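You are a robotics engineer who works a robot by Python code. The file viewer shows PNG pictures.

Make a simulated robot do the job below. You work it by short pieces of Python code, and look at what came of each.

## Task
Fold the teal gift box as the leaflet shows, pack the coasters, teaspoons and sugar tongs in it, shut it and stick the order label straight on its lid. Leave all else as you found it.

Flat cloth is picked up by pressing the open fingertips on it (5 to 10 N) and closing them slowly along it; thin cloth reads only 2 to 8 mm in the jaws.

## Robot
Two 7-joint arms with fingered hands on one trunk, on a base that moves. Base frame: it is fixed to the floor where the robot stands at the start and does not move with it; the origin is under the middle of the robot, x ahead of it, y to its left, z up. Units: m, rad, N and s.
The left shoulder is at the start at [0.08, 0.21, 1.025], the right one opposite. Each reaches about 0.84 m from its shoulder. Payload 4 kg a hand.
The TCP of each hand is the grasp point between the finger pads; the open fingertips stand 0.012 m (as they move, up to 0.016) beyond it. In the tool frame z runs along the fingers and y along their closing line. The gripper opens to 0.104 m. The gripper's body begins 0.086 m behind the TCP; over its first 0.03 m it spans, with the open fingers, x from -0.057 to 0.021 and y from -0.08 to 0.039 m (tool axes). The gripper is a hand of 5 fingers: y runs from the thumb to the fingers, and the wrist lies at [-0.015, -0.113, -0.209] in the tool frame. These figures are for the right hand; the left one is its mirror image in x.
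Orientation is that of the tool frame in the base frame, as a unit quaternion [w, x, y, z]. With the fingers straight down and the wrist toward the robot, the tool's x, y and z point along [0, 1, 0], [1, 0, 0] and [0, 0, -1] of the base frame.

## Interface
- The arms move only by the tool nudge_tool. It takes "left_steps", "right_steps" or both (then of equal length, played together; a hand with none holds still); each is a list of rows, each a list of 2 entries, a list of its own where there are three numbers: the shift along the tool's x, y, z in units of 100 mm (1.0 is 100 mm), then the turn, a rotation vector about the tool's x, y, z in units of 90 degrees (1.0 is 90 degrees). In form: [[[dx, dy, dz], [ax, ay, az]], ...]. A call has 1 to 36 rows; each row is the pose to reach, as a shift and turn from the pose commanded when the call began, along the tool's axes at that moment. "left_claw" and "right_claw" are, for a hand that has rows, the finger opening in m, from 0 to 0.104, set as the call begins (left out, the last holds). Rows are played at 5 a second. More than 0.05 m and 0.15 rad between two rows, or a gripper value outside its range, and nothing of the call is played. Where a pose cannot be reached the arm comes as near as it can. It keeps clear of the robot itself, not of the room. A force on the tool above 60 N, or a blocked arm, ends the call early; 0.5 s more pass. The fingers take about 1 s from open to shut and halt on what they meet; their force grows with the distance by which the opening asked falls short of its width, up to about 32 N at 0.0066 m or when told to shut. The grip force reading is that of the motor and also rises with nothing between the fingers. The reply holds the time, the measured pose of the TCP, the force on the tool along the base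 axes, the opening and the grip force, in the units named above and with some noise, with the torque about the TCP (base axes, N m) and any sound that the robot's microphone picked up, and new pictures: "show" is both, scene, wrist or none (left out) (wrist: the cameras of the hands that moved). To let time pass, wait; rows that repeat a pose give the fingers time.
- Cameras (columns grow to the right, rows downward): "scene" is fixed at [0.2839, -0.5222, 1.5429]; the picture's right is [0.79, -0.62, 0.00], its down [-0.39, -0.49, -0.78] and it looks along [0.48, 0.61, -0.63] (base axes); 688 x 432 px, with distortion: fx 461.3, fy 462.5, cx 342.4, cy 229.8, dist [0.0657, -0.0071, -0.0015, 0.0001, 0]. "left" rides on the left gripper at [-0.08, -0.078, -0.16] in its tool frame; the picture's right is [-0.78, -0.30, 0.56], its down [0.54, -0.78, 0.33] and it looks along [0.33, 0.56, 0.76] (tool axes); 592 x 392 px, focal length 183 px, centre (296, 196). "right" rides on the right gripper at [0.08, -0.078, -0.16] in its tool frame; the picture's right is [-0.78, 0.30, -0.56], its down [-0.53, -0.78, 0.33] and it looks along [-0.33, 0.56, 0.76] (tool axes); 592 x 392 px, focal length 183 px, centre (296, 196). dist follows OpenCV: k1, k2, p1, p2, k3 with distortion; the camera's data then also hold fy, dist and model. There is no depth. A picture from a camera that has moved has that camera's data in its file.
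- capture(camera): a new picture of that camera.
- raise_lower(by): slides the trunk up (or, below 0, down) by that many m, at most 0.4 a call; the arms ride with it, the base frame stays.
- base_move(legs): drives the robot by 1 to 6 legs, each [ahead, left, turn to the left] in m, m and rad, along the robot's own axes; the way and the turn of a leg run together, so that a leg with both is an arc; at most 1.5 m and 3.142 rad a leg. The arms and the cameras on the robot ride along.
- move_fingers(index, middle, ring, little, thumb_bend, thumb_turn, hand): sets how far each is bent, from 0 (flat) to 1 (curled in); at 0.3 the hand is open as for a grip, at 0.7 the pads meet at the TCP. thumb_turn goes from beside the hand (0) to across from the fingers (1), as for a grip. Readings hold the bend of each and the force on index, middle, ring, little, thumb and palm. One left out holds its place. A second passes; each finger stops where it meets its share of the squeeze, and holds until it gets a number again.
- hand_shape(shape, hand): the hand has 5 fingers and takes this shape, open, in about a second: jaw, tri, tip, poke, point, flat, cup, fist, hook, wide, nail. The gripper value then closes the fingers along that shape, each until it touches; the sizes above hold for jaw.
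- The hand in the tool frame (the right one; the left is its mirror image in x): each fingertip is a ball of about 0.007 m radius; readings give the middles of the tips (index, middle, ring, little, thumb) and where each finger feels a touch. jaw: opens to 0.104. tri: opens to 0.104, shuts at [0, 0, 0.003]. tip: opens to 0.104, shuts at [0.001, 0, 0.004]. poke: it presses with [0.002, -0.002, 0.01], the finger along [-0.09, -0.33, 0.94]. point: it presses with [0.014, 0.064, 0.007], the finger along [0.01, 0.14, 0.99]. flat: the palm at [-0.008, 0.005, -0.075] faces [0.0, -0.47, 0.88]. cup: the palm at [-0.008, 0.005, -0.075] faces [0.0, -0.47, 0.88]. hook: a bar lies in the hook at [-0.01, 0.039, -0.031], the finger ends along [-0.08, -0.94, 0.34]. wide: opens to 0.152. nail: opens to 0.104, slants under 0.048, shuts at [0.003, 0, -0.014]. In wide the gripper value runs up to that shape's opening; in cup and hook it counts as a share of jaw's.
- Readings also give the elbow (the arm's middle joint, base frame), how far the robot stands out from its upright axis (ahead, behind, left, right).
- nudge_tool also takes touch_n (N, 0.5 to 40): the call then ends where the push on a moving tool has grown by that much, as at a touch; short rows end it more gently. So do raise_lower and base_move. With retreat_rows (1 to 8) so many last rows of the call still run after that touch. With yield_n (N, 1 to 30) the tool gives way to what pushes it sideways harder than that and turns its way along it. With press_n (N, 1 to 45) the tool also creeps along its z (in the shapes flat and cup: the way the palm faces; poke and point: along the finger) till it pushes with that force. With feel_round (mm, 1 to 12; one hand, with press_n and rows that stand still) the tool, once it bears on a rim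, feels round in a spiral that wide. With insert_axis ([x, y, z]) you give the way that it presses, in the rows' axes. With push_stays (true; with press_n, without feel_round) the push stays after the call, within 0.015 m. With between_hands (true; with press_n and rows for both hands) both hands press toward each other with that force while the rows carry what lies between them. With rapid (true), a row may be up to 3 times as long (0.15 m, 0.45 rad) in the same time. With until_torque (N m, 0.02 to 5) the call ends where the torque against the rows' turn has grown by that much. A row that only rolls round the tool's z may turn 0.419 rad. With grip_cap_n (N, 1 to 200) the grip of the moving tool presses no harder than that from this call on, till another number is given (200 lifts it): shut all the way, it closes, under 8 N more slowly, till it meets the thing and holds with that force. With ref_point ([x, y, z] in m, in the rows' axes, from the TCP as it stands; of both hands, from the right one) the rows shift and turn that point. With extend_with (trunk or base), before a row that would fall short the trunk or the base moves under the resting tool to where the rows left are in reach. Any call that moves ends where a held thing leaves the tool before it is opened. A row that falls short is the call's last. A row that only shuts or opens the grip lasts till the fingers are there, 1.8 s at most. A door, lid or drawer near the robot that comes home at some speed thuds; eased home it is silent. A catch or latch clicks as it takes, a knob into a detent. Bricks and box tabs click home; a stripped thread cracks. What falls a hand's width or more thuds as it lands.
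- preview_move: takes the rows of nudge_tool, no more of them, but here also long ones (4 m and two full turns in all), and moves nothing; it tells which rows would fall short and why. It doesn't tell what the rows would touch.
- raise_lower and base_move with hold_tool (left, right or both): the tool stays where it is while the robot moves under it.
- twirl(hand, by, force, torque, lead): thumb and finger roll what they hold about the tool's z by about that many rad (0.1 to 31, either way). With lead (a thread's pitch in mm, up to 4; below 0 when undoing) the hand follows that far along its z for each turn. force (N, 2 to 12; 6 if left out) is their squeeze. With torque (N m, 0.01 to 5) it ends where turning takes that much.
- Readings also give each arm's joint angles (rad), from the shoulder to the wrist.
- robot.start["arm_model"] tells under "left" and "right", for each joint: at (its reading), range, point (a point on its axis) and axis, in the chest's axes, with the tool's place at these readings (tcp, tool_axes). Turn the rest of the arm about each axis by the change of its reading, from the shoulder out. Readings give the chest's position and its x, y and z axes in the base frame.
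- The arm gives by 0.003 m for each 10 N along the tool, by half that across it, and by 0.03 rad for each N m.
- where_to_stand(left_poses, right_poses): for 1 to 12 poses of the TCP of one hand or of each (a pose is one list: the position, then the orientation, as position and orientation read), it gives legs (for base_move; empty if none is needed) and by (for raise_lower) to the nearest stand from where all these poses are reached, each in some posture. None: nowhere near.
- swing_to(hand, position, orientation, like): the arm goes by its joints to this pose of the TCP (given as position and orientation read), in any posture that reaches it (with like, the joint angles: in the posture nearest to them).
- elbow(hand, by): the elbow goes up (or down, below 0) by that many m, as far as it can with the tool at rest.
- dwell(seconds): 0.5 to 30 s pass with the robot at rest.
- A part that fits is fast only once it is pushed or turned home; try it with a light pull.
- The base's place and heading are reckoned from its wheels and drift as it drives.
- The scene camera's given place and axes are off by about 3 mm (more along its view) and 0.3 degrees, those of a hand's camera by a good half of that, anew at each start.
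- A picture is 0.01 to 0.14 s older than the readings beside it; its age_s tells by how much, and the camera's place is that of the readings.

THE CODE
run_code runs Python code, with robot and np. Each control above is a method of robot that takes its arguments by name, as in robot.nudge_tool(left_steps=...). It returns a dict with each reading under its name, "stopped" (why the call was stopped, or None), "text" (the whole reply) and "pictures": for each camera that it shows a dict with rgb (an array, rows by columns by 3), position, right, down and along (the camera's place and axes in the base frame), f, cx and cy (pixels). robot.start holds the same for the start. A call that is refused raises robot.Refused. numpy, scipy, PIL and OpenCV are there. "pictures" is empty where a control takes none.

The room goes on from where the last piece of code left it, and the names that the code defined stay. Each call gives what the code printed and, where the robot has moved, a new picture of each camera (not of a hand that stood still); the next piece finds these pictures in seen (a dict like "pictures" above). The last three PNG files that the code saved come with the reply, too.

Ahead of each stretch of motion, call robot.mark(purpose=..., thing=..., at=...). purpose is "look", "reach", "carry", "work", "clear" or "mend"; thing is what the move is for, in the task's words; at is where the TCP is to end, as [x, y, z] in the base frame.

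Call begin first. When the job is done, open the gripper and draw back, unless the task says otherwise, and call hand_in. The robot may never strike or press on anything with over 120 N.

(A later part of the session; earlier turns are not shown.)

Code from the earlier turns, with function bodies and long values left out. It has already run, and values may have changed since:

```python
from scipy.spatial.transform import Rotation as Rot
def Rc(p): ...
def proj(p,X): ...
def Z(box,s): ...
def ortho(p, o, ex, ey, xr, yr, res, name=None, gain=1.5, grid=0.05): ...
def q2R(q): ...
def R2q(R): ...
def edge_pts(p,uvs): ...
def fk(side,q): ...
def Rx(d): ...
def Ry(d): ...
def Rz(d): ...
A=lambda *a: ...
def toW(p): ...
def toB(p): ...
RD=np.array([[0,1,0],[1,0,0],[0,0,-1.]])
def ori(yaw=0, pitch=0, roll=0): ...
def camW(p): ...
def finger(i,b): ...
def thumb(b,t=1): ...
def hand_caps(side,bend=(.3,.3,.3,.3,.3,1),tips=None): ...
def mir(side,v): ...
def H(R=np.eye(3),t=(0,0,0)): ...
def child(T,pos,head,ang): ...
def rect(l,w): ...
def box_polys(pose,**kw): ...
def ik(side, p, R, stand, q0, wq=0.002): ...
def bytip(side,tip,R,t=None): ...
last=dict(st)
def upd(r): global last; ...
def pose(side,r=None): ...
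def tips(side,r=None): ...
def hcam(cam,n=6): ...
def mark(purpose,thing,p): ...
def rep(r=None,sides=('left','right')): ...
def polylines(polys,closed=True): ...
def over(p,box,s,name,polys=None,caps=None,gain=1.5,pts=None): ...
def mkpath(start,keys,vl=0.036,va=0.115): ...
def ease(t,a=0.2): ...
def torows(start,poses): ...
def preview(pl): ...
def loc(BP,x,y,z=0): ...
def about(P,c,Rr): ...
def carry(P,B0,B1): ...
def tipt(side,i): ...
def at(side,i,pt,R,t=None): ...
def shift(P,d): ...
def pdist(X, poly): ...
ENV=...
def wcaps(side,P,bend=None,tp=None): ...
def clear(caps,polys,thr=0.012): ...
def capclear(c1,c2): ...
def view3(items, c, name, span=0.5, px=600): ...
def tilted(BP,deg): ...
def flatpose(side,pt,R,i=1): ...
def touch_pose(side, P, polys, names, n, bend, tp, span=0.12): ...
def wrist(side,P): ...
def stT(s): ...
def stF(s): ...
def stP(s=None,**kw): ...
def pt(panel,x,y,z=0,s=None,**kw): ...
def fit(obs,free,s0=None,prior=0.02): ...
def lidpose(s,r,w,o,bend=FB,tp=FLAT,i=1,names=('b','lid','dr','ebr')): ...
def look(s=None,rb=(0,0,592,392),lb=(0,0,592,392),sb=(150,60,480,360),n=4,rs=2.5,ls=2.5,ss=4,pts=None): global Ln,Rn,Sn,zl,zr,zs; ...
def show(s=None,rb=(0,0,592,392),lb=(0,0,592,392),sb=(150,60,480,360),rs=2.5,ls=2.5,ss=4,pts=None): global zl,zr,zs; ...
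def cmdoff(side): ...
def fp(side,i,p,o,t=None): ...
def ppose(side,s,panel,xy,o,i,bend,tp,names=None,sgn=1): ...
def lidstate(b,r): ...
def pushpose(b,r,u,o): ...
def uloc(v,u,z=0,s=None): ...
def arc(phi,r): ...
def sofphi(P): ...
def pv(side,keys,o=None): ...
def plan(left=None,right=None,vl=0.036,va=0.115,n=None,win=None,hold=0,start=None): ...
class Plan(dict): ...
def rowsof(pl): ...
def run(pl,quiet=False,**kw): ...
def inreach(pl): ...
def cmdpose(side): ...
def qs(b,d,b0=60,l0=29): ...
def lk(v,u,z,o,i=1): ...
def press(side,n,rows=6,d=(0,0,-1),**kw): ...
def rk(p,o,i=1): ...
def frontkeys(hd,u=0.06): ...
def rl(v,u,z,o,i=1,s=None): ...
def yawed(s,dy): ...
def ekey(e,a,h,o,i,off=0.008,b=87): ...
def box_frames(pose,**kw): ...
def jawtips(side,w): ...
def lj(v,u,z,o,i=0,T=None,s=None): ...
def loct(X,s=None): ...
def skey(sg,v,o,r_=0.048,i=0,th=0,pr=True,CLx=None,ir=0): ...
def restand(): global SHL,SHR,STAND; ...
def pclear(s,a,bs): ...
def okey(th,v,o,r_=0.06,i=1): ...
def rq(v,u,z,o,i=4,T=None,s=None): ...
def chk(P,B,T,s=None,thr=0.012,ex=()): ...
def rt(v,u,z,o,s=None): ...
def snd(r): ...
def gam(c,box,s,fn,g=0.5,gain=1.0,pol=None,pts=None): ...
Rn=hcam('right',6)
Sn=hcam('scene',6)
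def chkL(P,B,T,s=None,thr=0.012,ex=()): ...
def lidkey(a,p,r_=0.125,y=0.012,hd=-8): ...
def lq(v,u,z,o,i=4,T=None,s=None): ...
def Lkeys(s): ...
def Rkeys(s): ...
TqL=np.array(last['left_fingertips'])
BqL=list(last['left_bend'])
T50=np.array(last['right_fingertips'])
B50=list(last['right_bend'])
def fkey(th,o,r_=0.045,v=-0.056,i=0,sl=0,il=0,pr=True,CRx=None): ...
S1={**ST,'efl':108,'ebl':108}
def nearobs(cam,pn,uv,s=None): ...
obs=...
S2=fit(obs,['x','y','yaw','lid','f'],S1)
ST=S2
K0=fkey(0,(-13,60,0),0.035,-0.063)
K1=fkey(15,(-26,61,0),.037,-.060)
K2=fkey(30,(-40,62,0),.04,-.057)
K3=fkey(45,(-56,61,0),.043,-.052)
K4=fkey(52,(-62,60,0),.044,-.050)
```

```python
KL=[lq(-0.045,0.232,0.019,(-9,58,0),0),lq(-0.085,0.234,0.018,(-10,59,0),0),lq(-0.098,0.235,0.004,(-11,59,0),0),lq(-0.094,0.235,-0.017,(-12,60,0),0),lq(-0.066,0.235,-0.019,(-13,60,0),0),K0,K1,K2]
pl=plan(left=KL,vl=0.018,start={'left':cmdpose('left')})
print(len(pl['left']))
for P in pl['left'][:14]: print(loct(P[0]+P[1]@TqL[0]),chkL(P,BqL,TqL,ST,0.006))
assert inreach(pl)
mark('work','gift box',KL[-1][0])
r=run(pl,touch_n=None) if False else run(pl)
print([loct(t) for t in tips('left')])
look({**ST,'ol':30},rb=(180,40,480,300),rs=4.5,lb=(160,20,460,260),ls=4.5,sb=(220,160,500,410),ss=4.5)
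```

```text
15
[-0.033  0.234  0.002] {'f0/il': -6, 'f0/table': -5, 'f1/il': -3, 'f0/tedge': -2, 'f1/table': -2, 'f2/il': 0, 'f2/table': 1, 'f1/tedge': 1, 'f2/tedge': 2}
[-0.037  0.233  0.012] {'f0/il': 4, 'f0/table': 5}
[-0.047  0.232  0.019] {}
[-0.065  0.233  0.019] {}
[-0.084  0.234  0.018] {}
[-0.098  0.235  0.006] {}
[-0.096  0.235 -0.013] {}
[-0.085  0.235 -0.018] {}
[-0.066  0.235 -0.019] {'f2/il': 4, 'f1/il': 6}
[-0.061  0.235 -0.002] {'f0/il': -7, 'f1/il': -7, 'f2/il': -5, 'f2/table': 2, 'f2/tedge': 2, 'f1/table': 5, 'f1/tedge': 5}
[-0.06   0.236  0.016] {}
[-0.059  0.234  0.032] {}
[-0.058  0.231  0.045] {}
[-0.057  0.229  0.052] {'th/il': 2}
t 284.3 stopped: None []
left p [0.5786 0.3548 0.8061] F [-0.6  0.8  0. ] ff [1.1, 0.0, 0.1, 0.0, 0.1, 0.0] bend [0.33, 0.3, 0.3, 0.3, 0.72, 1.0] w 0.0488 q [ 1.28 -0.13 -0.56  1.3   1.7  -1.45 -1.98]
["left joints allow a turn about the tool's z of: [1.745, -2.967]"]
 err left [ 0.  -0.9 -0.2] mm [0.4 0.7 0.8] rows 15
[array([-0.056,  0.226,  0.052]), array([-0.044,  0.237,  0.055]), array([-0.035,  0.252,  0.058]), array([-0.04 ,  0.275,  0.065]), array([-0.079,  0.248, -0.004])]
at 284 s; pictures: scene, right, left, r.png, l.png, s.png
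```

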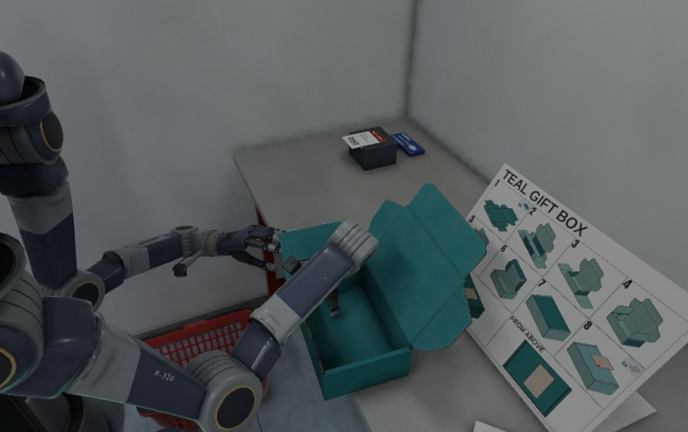

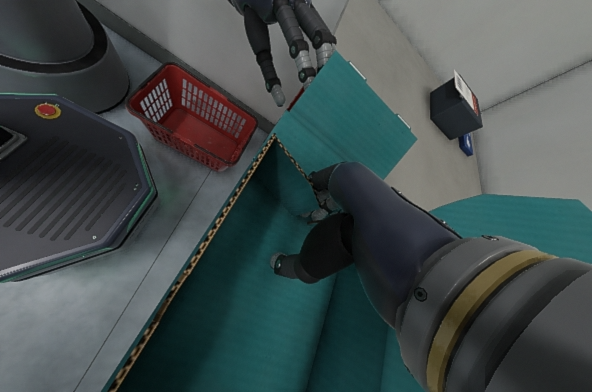

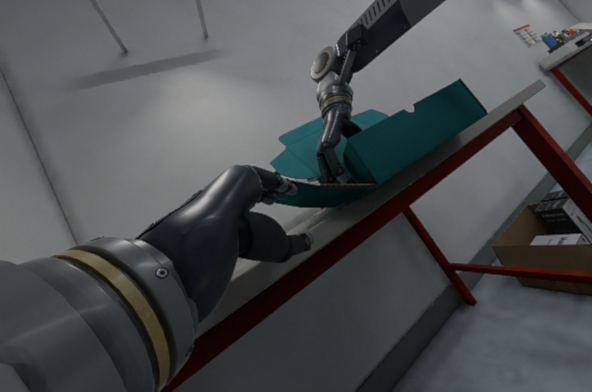

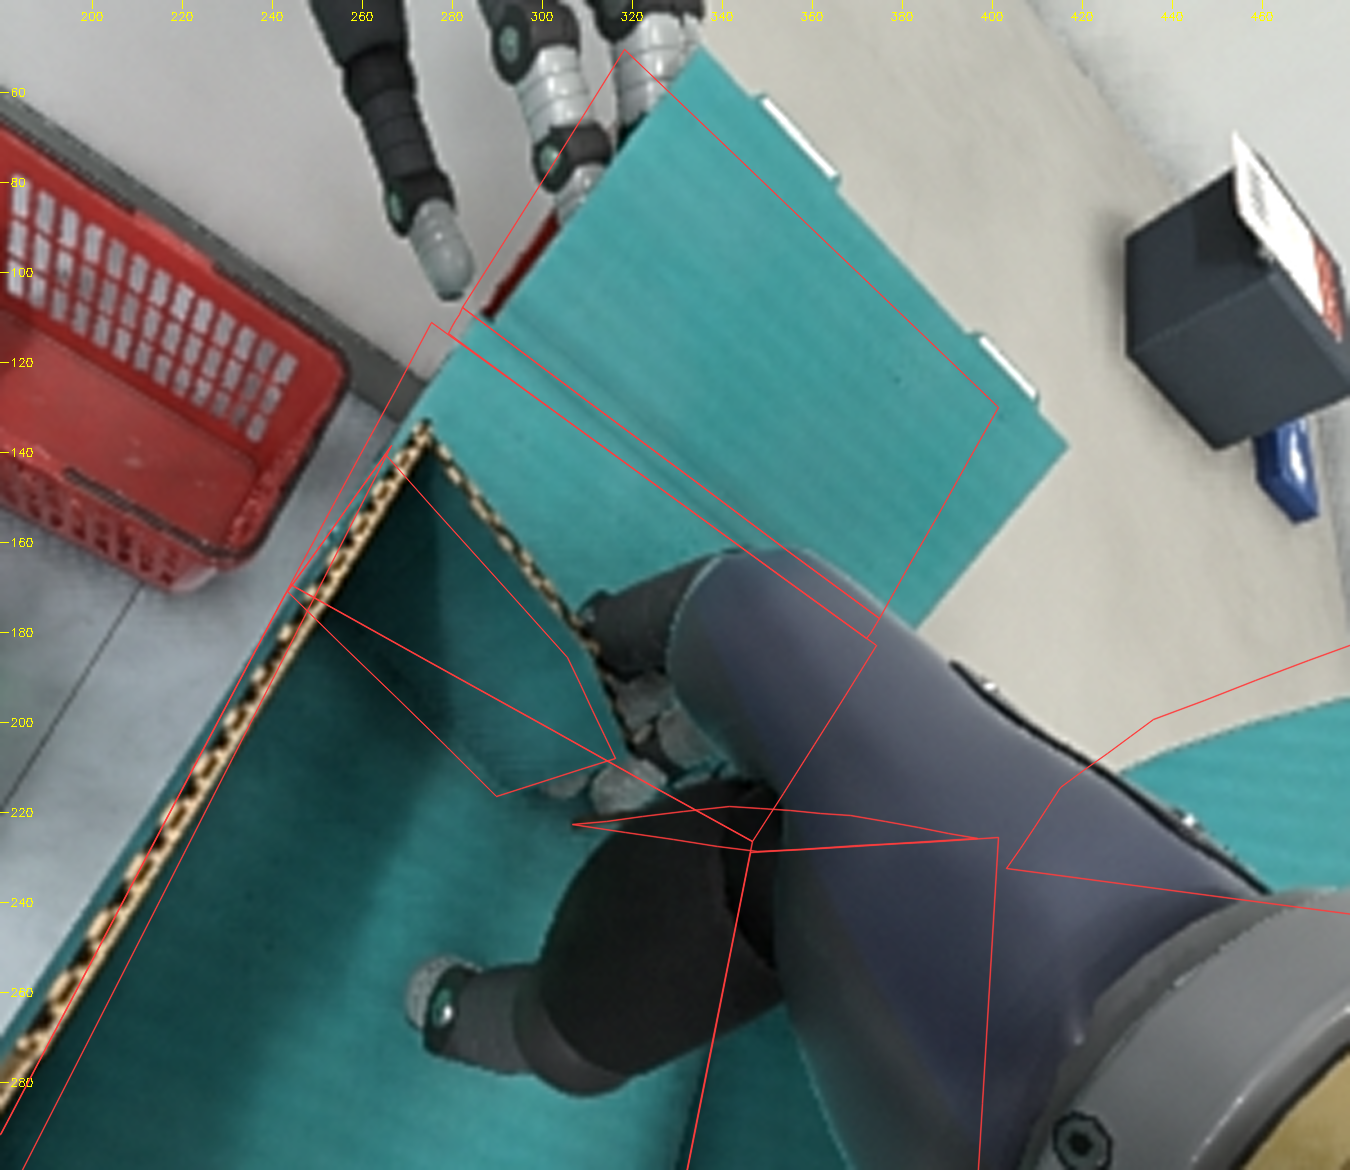

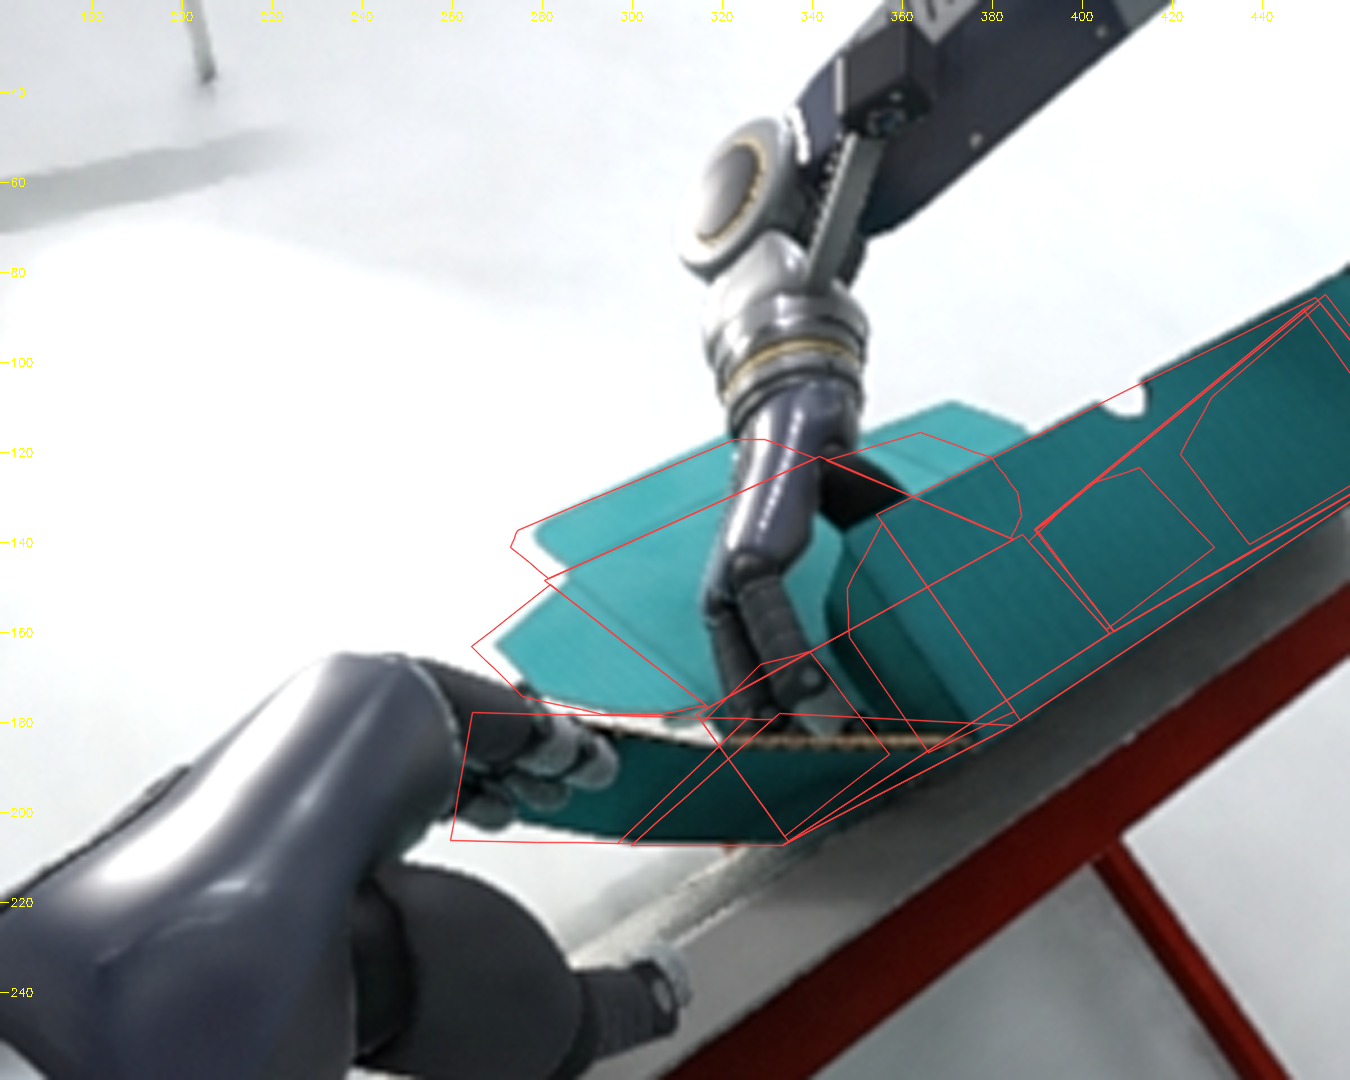

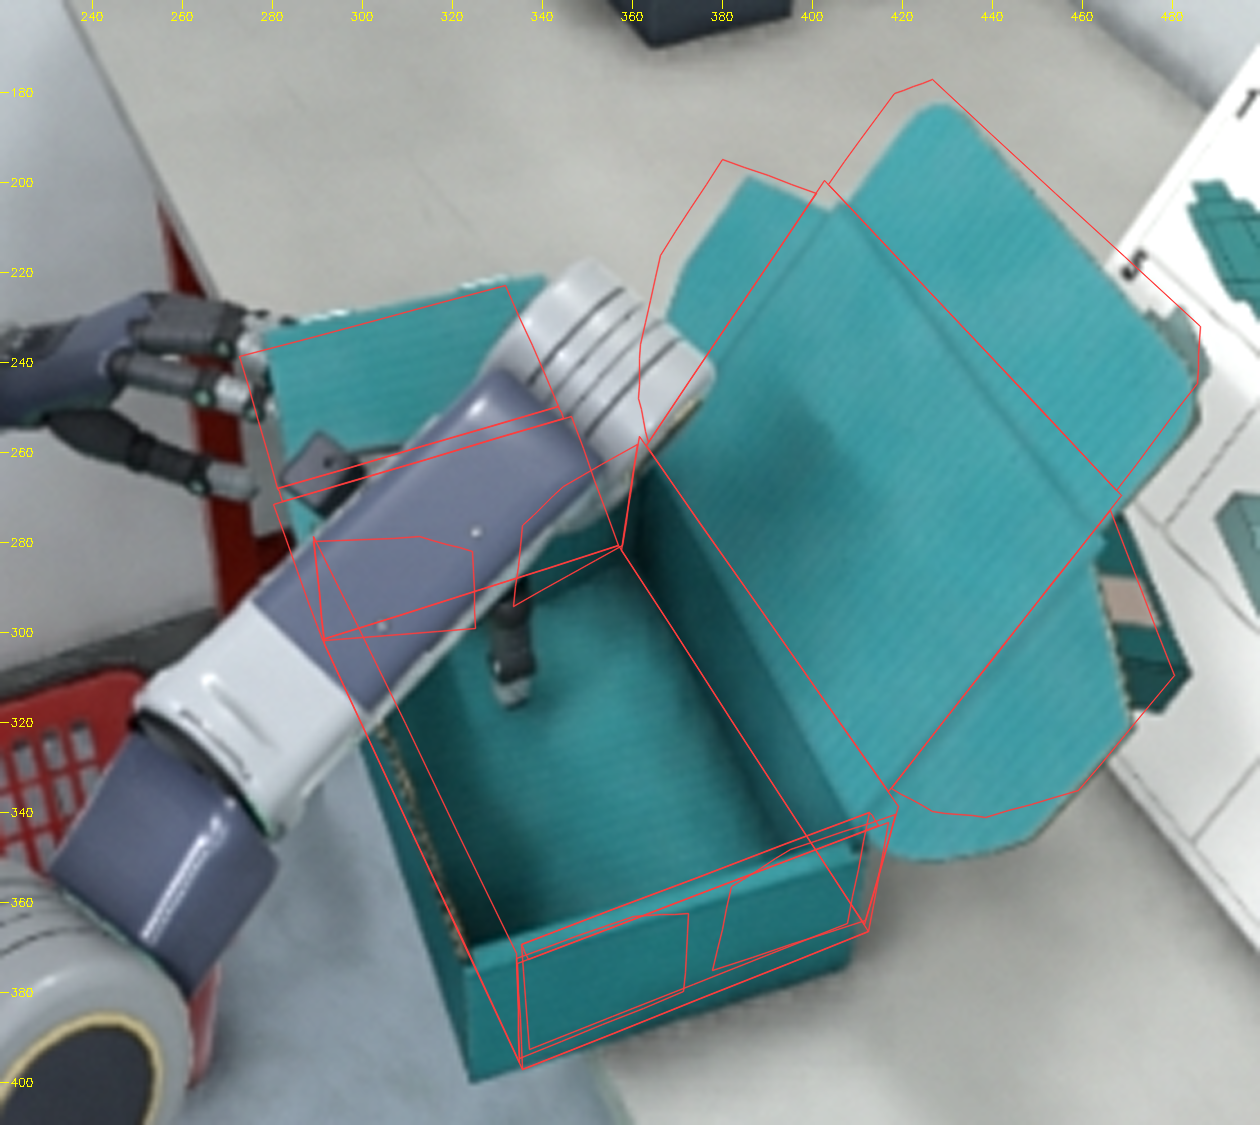

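```python
S1={**ST,'yaw':-5.5,'x':0.645,'ol':27,'sl':4,'il':5}
obs=[nearobs(Sn,'floor',(324.3,399.7),S1),nearobs(Sn,'floor',(408,374),S1),nearobs(Sn,'orr',(323.5,374),S1),nearobs(Sn,'orr',(411,349.5),S1),nearobs(Sn,'lid',(406.5,205),S1),nearobs(Sn,'lid',(464.5,279),S1),nearobs(Sn,'dl',(385.5,198.5),S1),nearobs(Rn,'f',(274,135),S1),nearobs(Rn,'il',(417,139),S1),nearobs(Rn,'il',(335.5,49.5),S1),nearobs(Sn,'il',(340.5,221),S1),nearobs(Sn,'il',(278,232.5),S1),(Rn,'sl',(0.007,0.075),A(289,110))]
print([o[1:3] for o in obs])
S2=fit(obs,['x','y','yaw','lid','ol','il'],S1)
gam(Sn,(240,160,510,410),4.5,'s.png',g=0.6,gain=1.3,pol=stP(S2))
gam(Rn,(120,40,440,392),3.5,'r.png',g=0.6,gain=1.3,pol=stP(S2))
print([loct(t,S2) for t in tips('left')]);print([loct(t,S2) for t in tips('right')]); rep()
```

```text
[('floor', (-0.078, -0.122)), ('floor', (0.078, -0.122)), ('orr', (0.071, -0.0795)), ('orr', (0.071, 0.0795)), ('lid', (0.155, 0.111)), ('lid', (0.155, -0.111)), ('dl', (0.065, -0.125)), ('f', (0.072, -0.1185)), ('il', (0.071, -0.072)), ('il', (0.071, 0.072)), ('il', (0.071, -0.072)), ('il', (0.071, 0.072)), ('sl', (0.007, 0.075))]
{'x': 0.6464, 'y': 0.1043, 'yaw': -4.9, 'lid': -27.0, 'ol': 31.2, 'il': 7.5}
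res [1.6 2.3 0.7 1.1 1.4 0.6 0.7 2.6 1.2 0.8 0.8 1.6 1.5]
[array([-0.067,  0.222,  0.052]), array([-0.056,  0.234,  0.055]), array([-0.049,  0.25 ,  0.058]), array([-0.056,  0.273,  0.065]), array([-0.092,  0.243, -0.004])]
[array([-0.015,  0.112,  0.01 ]), array([0.001, 0.111, 0.01 ]), array([0.018, 0.112, 0.013]), array([0.033, 0.115, 0.025]), array([-0.009,  0.047,  0.02 ])]
t 284.3 stopped: None []
left p [0.5786 0.3548 0.8061] F [-0.6  0.8  0. ] ff [1.1, 0.0, 0.1, 0.0, 0.1, 0.0] bend [0.33, 0.3, 0.3, 0.3, 0.72, 1.0] w 0.0488 q [ 1.28 -0.13 -0.56  1.3   1.7  -1.45 -1.98]
right p [0.6435 0.1843 0.8187] F [ 1.2  0.1 16.7] ff [6.7, 10.7, 0.1, 0.4, 0.0, 0.0] bend [0.5, 0.51, 0.51, 0.51, 0.53, 1.0] w 0.0499 q [-0.08  0.72 -0.4   1.1   0.72 -1.52 -1.  ]
["left joints allow a turn about the tool's z of: [1.745, -2.967]"]
at 284 s; pictures: s.png, r.png
```

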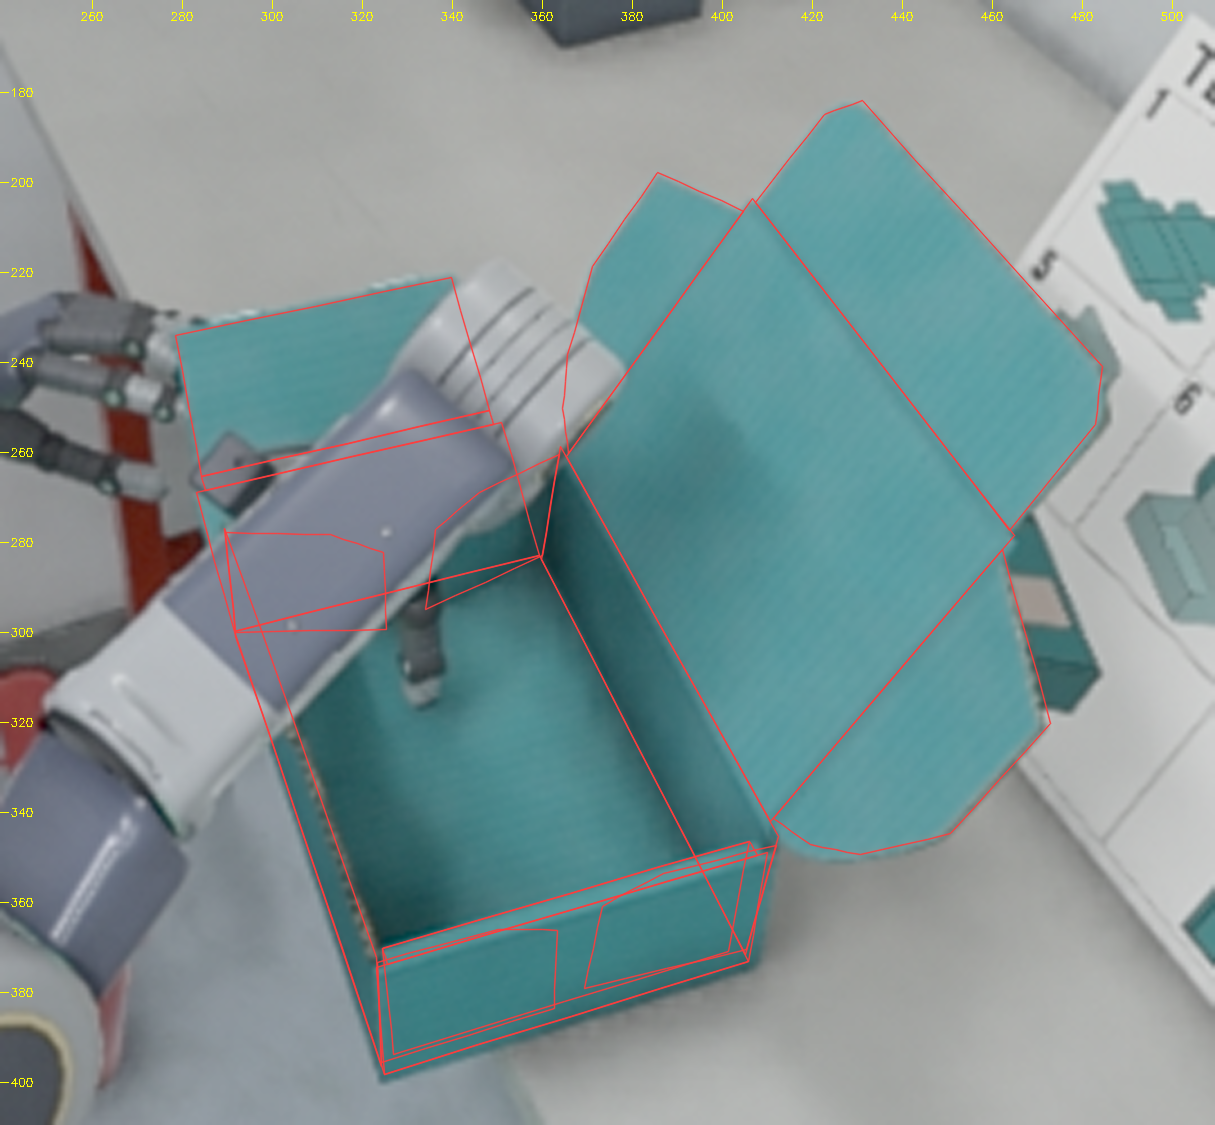

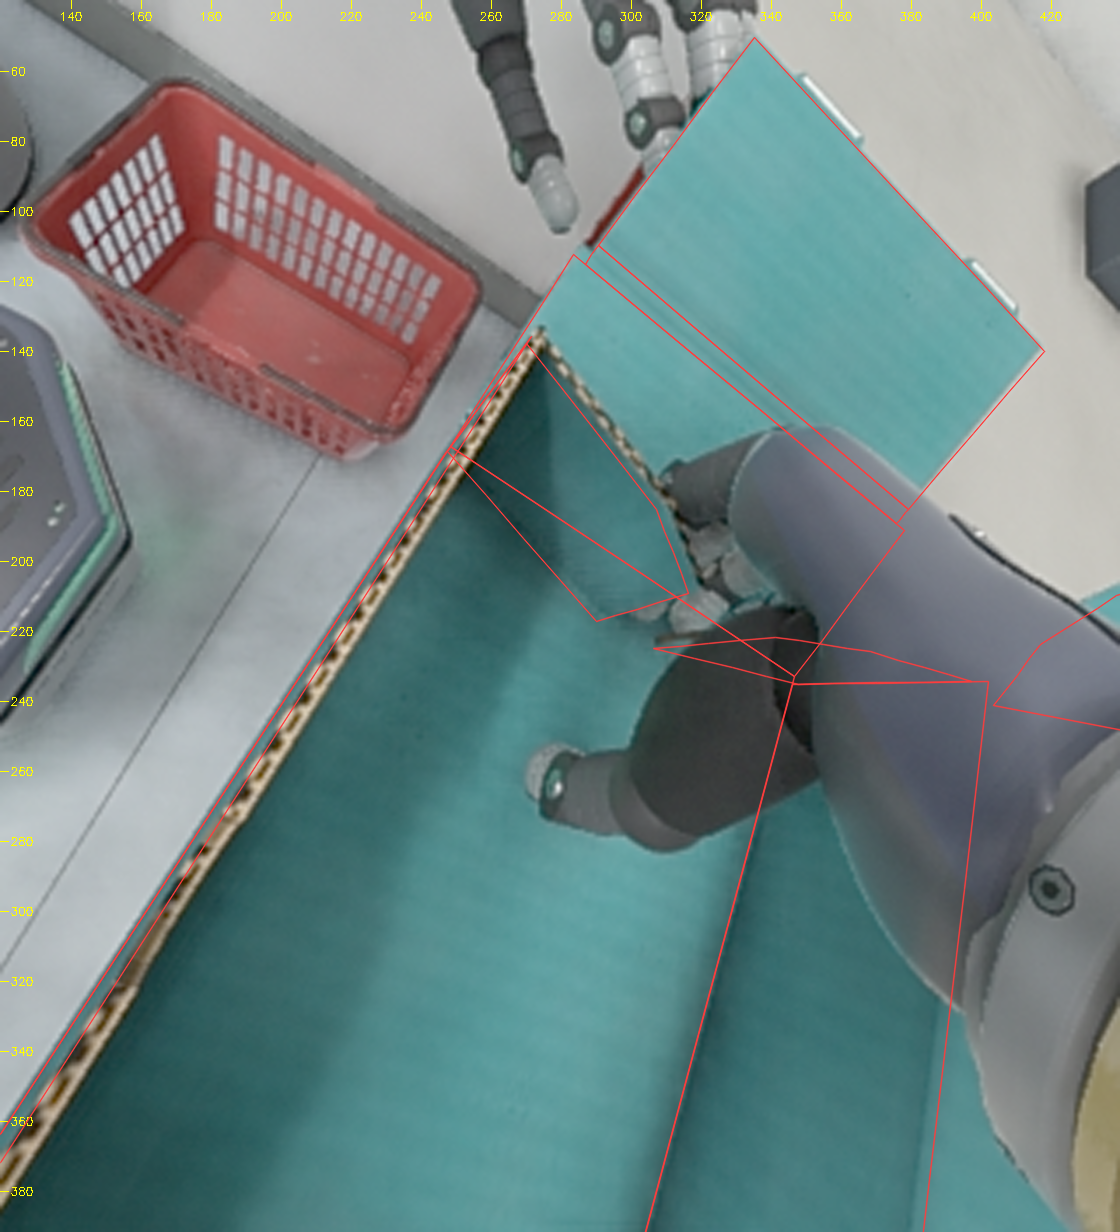

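```python
ST={**S2,'ol':31,'il':7.5}
CRS=wcaps('right',pose('right'))
def ypr(R,s=None):
    s=s or ST; M=Rz(-s['yaw'])@R@RD.T
    a=Rot.from_matrix(M).as_euler('ZXY',degrees=True); return np.round([a[0],-a[2],a[1]],1)
print(ypr(pose('left')[1]),ypr(pose('right')[1]))
Ka=fkey(38,(-50,62,0),.036,-.063,il=7);Kb=fkey(45,(-63,61,0),.038,-.059,il=7);Kc=fkey(52,(-74,60,0),.040,-.055,il=7)
for K in (Ka,Kb,Kc): print([loct(K[0]+K[1]@t).tolist() for t in TqL])
for th in (45,52,58): print(th,chk(pose('right'),last['right_bend'],last['right_fingertips'],{**ST,'ol':th},0.04,ex=('floor','efl','ebl','f','b')))
pl=plan(left=[Ka,Kb,Kc],vl=0.016,va=0.1); print(len(pl['left']),inreach(pl))
```

```text
[-34.4  61.2  -0.1] [90.  -7.5  1.3]
38 7 f0/il [0.036 0.063] [-0.063  0.214  0.069] [-0.081  0.239  0.012] [0.46 0.55 0.82] {'f0/il': 0, 'f1/il': 5} (np.float64(0.089), 'f0/palm')
45 7 f0/il [0.038 0.059] [-0.059  0.206  0.082] [-0.072  0.236  0.025] [0.52 0.57 0.84] {'f0/il': 0, 'f1/il': 3} (np.float64(0.079), 'f1/palm')
52 7 f0/il [0.04  0.055] [-0.055  0.197  0.093] [-0.062  0.229  0.037] [0.58 0.57 0.85] {'f0/il': 0, 'f1/il': 1, 'f2/il': 5, 'wrist/table': 6, 'wrist/tedge': 6} (np.float64(0.066), 'f1/palm')
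[[-0.063, 0.214, 0.069], [-0.05, 0.224, 0.073], [-0.039, 0.235, 0.075], [-0.039, 0.259, 0.081], [-0.081, 0.239, 0.012]]
[[-0.059, 0.206, 0.082], [-0.044, 0.212, 0.085], [-0.03, 0.222, 0.087], [-0.025, 0.244, 0.094], [-0.072, 0.236, 0.025]]
[[-0.055, 0.197, 0.093], [-0.039, 0.2, 0.096], [-0.024, 0.206, 0.099], [-0.014, 0.227, 0.105], [-0.062, 0.229, 0.037]]
45 {'f0/table': 3, 'f1/table': 3, 'f2/table': 6, 'f0/ol': 7, 'f1/ol': 7, 'f2/ol': 9, 'th/table': 12, 'f3/ol': 15, 'f3/table': 18, 'f0/tedge': 24, 'th/tedge': 29, 'palm/lid': 38, 'palm/dl': 38, 'f3/lid': 40}
52 {'f0/table': 3, 'f1/table': 3, 'f2/table': 6, 'f0/ol': 7, 'f1/ol': 7, 'f2/ol': 8, 'th/table': 12, 'f3/ol': 13, 'f3/table': 18, 'f0/tedge': 24, 'th/tedge': 29, 'palm/lid': 38, 'palm/dl': 38, 'f1/sl': 38, 'f3/lid': 40, 'f2/sl': 40, 'f0/sl': 40}
58 {'f0/table': 3, 'f1/table': 3, 'f2/table': 6, 'f0/ol': 6, 'f1/ol': 7, 'f2/ol': 8, 'f3/ol': 12, 'th/table': 12, 'f3/table': 18, 'f0/tedge': 24, 'th/tedge': 29, 'f1/sl': 32, 'f2/sl': 33, 'f0/sl': 33, 'f1/il': 34, 'palm/il': 36, 'f2/il': 36, 'f0/il': 36, 'palm/sl': 36, 'palm/ol': 37, 'f3/sl': 37, 'palm/lid': 38, 'palm/dl': 38, 'f3/il': 40, 'f3/lid': 40}
9 True
at 284 s; pictures: scene
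```

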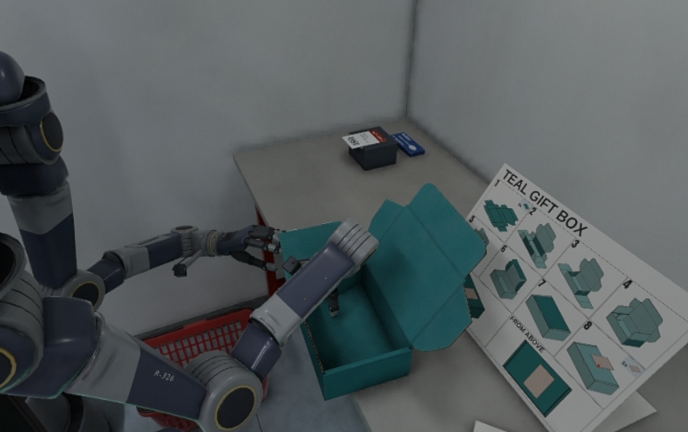

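```python
Ka=fkey(38,(-48,62,0),.036,-.063,il=7);Kb=fkey(45,(-59,60,0),.038,-.059,il=7);Kc=fkey(52,(-68,57,0),.042,-.055,il=7)
pl=plan(left=[Ka,Kb,Kc],vl=0.016,va=0.1); assert inreach(pl)
mark('work','gift box',Kc[0])
r=run(pl)
print([loct(t) for t in tips('left')]); rep(sides=['right'])
look({**ST,'ol':52},rb=(180,20,500,300),rs=4,lb=(160,60,460,300),ls=4.5,sb=(220,160,500,410),ss=4.5)
```

```text
38 7 f0/il [0.036 0.063] [-0.063  0.214  0.069] [-0.082  0.238  0.012] [0.46 0.55 0.82] {'f0/il': 0, 'f1/il': 5} (np.float64(0.089), 'f0/palm')
45 7 f0/il [0.038 0.059] [-0.059  0.206  0.082] [-0.074  0.235  0.025] [0.51 0.56 0.84] {'f0/il': 0, 'f1/il': 4} (np.float64(0.079), 'f0/palm')
52 7 f0/il [0.042 0.055] [-0.055  0.198  0.095] [-0.066  0.232  0.04 ] [0.55 0.57 0.87] {'f0/il': 0, 'f1/il': 3, 'f2/il': 8} (np.float64(0.069), 'f1/palm')
t 286.6 stopped: None []
left p [0.6031 0.34   0.851 ] F [-1.7  0.5 -0.4] ff [1.1, 0.0, 0.0, 0.0, 0.1, 0.0] bend [0.32, 0.3, 0.3, 0.3, 0.72, 1.0] w 0.0493 q [ 0.98  0.44 -0.8   1.02  1.95 -1.59 -1.8 ]
["left joints allow a turn about the tool's z of: [1.396, -4.363]"]
 err left [-0.5  1.   1.1] mm [-0.   0.2 -0.1] rows 8
[array([-0.056,  0.199,  0.094]), array([-0.039,  0.202,  0.098]), array([-0.025,  0.211,  0.1  ]), array([-0.018,  0.233,  0.109]), array([-0.067,  0.233,  0.041])]
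t 286.6 stopped: None []
right p [0.6451 0.1849 0.8195] F [ 1.3  1.5 16.8] ff [11.8, 5.9, 0.0, 0.3, 0.0, 0.0] bend [0.5, 0.5, 0.51, 0.5, 0.53, 1.0] w 0.0499 q [-0.08  0.72 -0.4   1.1   0.72 -1.52 -1.  ]
["left joints allow a turn about the tool's z of: [1.396, -4.363]"]
at 287 s; pictures: scene, left, r.png, l.png, s.png
```

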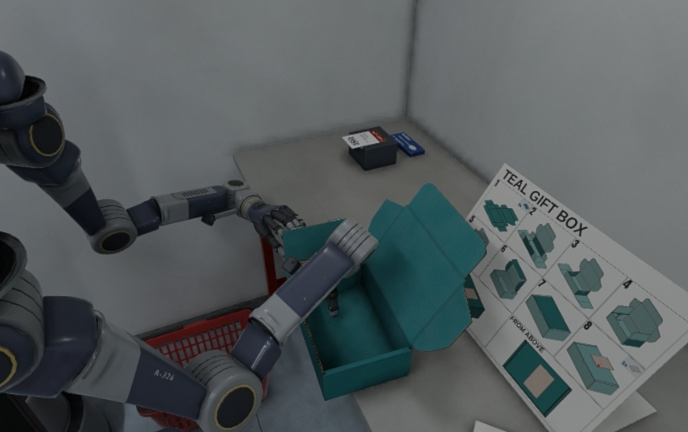

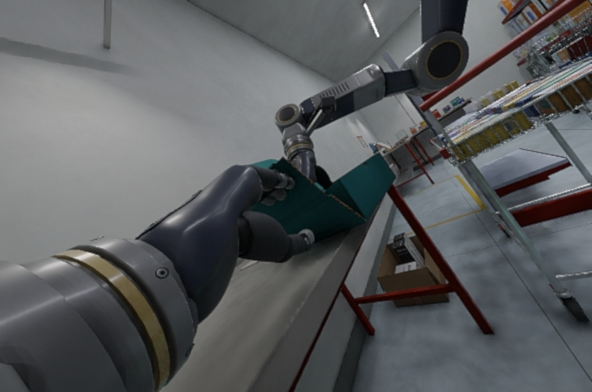

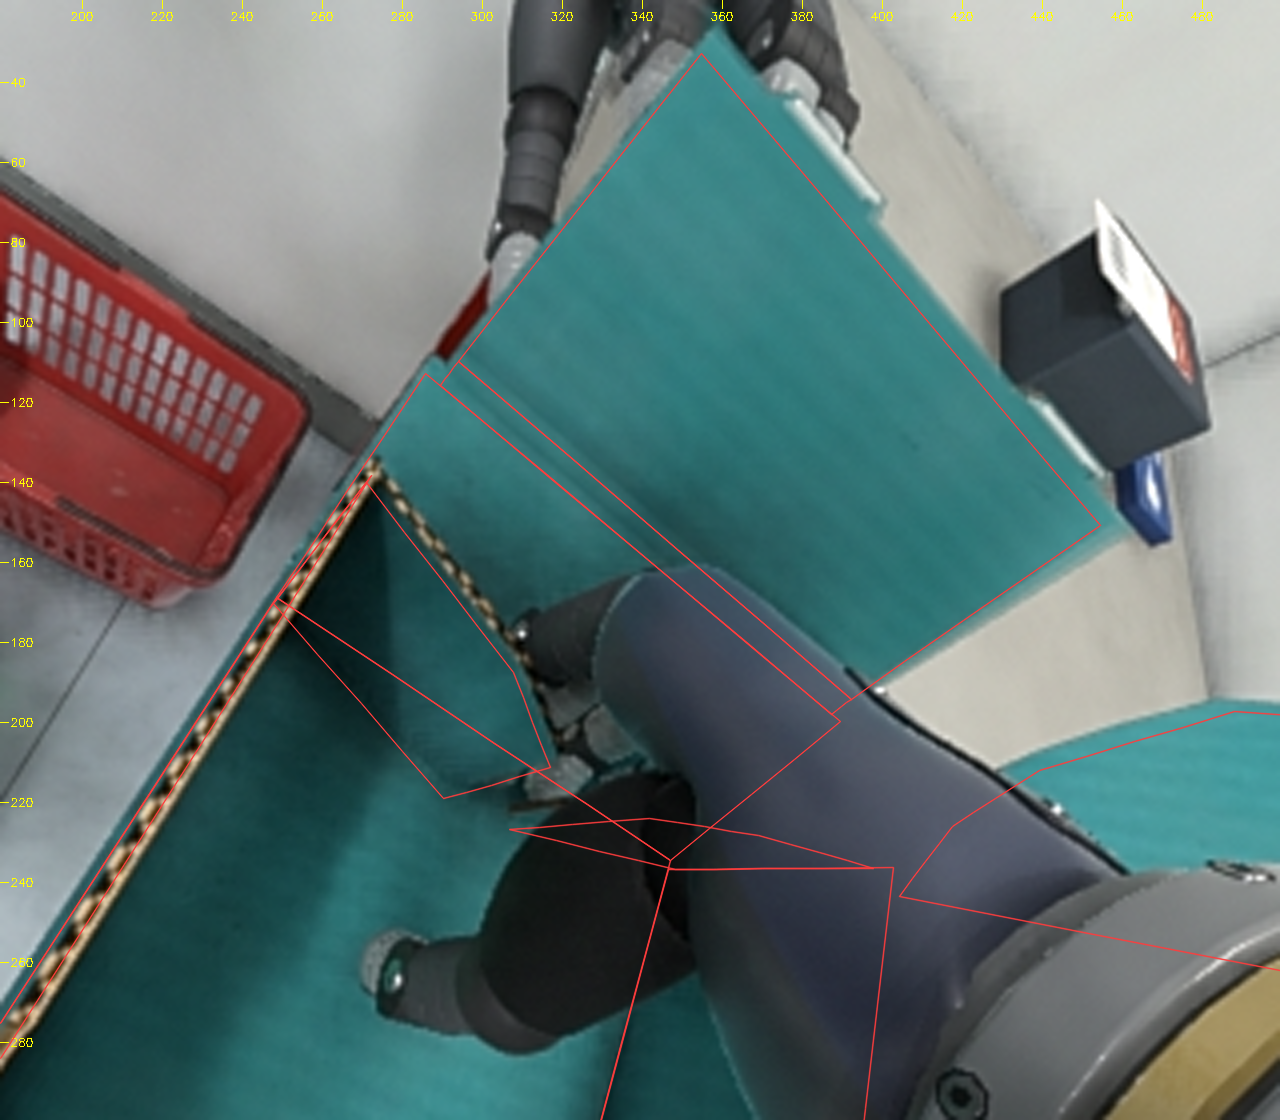

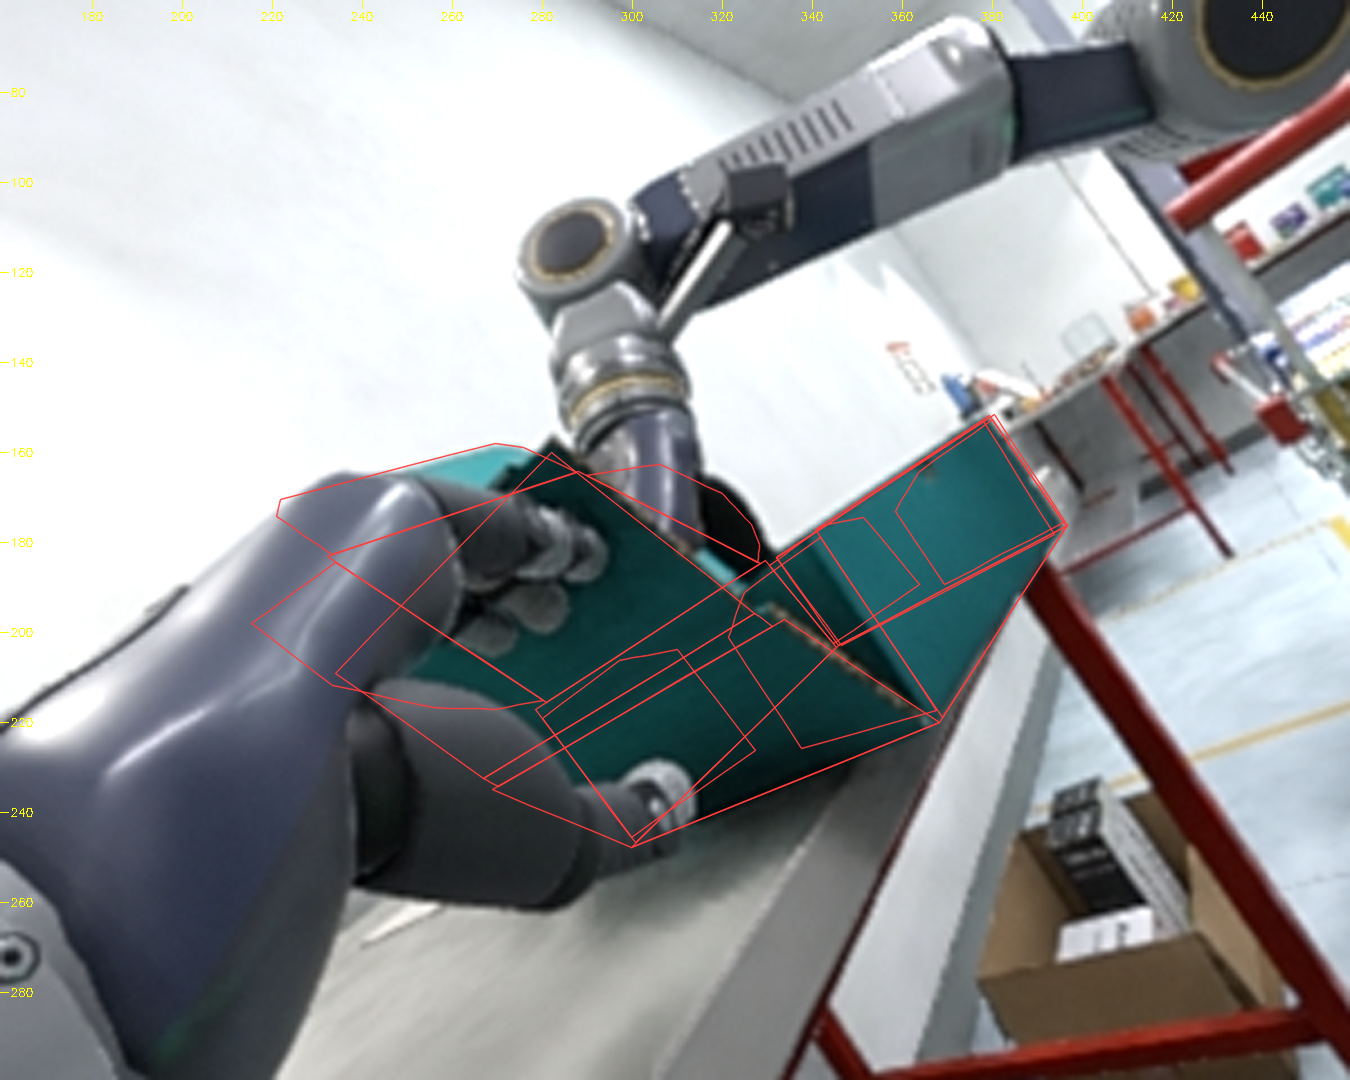

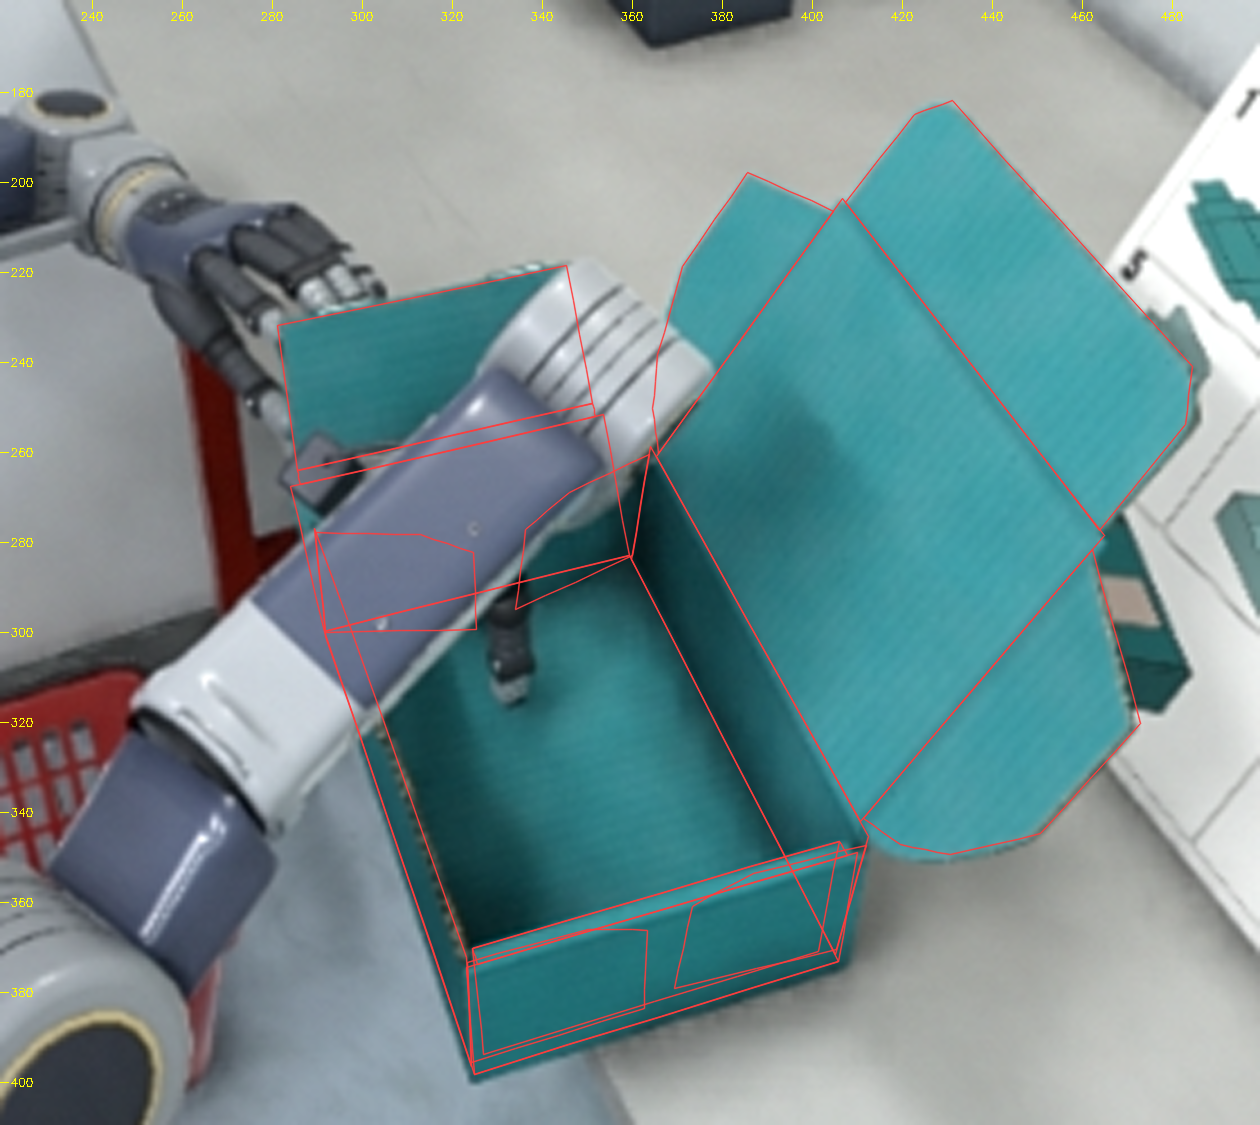

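```python
ST={**ST,'ol':52,'il':7,'efl':92,'ebl':92}
for y in (-0.02,-0.01,0.0):
  for o in ((76,1,1),(76,-4,1),(76,-9,1)):
    P=rq(0.004,y,0.009,o,1,T50)
    Sx={**ST,'ol':90,'sl':45,'il':45}
    print(y,o,[loct(P[0]+P[1]@T50[i]).tolist() for i in (0,1,4)],chk(P,B50,T50,Sx,0.03,ex=('floor',)),pv('right',[P])[:160])
```

```text
-0.02 (76, 1, 1) [[-0.012, -0.015, 0.009], [0.004, -0.02, 0.009], [-0.022, -0.079, 0.009]] {'th/table': 2, 'f1/table': 2, 'f0/table': 2, 'th/tedge': 4, 'f2/table': 6, 'f0/tedge': 17, 'f3/table': 18, 'th/ir': 21, 'th/sr': 21, 'th/efr': 24, 'th/orr': 28} every row is in reach
-0.02 (76, -4, 1) [[-0.012, -0.015, 0.009], [0.004, -0.02, 0.009], [-0.021, -0.079, 0.015]] {'f1/table': 2, 'f0/table': 2, 'f2/table': 5, 'th/table': 7, 'th/tedge': 9, 'f0/tedge': 17, 'f3/table': 18, 'th/ir': 26, 'th/sr': 26, 'th/efr': 29} every row is in reach
-0.02 (76, -9, 1) [[-0.012, -0.015, 0.009], [0.004, -0.02, 0.009], [-0.021, -0.079, 0.02]] {'f1/table': 2, 'f0/table': 2, 'f2/table': 5, 'th/table': 13, 'th/tedge': 14, 'f3/table': 17, 'f0/tedge': 17, 'th/ir': 29} every row is in reach
-0.01 (76, 1, 1) [[-0.012, -0.005, 0.009], [0.004, -0.01, 0.009], [-0.022, -0.069, 0.009]] {'th/table': 2, 'f1/table': 2, 'f0/table': 2, 'th/tedge': 5, 'f2/table': 6, 'f3/table': 18, 'f0/tedge': 18} every row is in reach
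-0.01 (76, -4, 1) [[-0.012, -0.005, 0.009], [0.004, -0.01, 0.009], [-0.021, -0.069, 0.015]] {'f1/table': 2, 'f0/table': 2, 'f2/table': 5, 'th/table': 7, 'th/tedge': 9, 'f3/table': 18, 'f0/tedge': 18} every row is in reach
-0.01 (76, -9, 1) [[-0.012, -0.005, 0.009], [0.004, -0.01, 0.009], [-0.021, -0.069, 0.02]] {'f1/table': 2, 'f0/table': 2, 'f2/table': 5, 'th/table': 13, 'th/tedge': 14, 'f3/table': 17, 'f0/tedge': 18} every row is in reach
0.0 (76, 1, 1) [[-0.012, 0.005, 0.009], [0.004, -0.0, 0.009], [-0.022, -0.059, 0.009]] {'th/table': 2, 'f1/table': 2, 'f0/table': 2, 'th/tedge': 5, 'f2/table': 6, 'f3/table': 18, 'f0/tedge': 19} every row is in reach
0.0 (76, -4, 1) [[-0.012, 0.005, 0.009], [0.004, -0.0, 0.009], [-0.021, -0.059, 0.015]] {'f1/table': 2, 'f0/table': 2, 'f2/table': 5, 'th/table': 7, 'th/tedge': 10, 'f3/table': 18, 'f0/tedge': 19, 'palm/il': 28, 'f0/il': 29} every row is in reach
0.0 (76, -9, 1) [[-0.012, 0.005, 0.009], [0.004, -0.0, 0.009], [-0.021, -0.059, 0.02]] {'f1/table': 2, 'f0/table': 2, 'f2/table': 5, 'th/table': 13, 'th/tedge': 15, 'f3/table': 17, 'f0/tedge': 19, 'palm/il': 21, 'f0/il': 23, 'f1/il': 25} every row is in reach
at 287 s; pictures: scene
```

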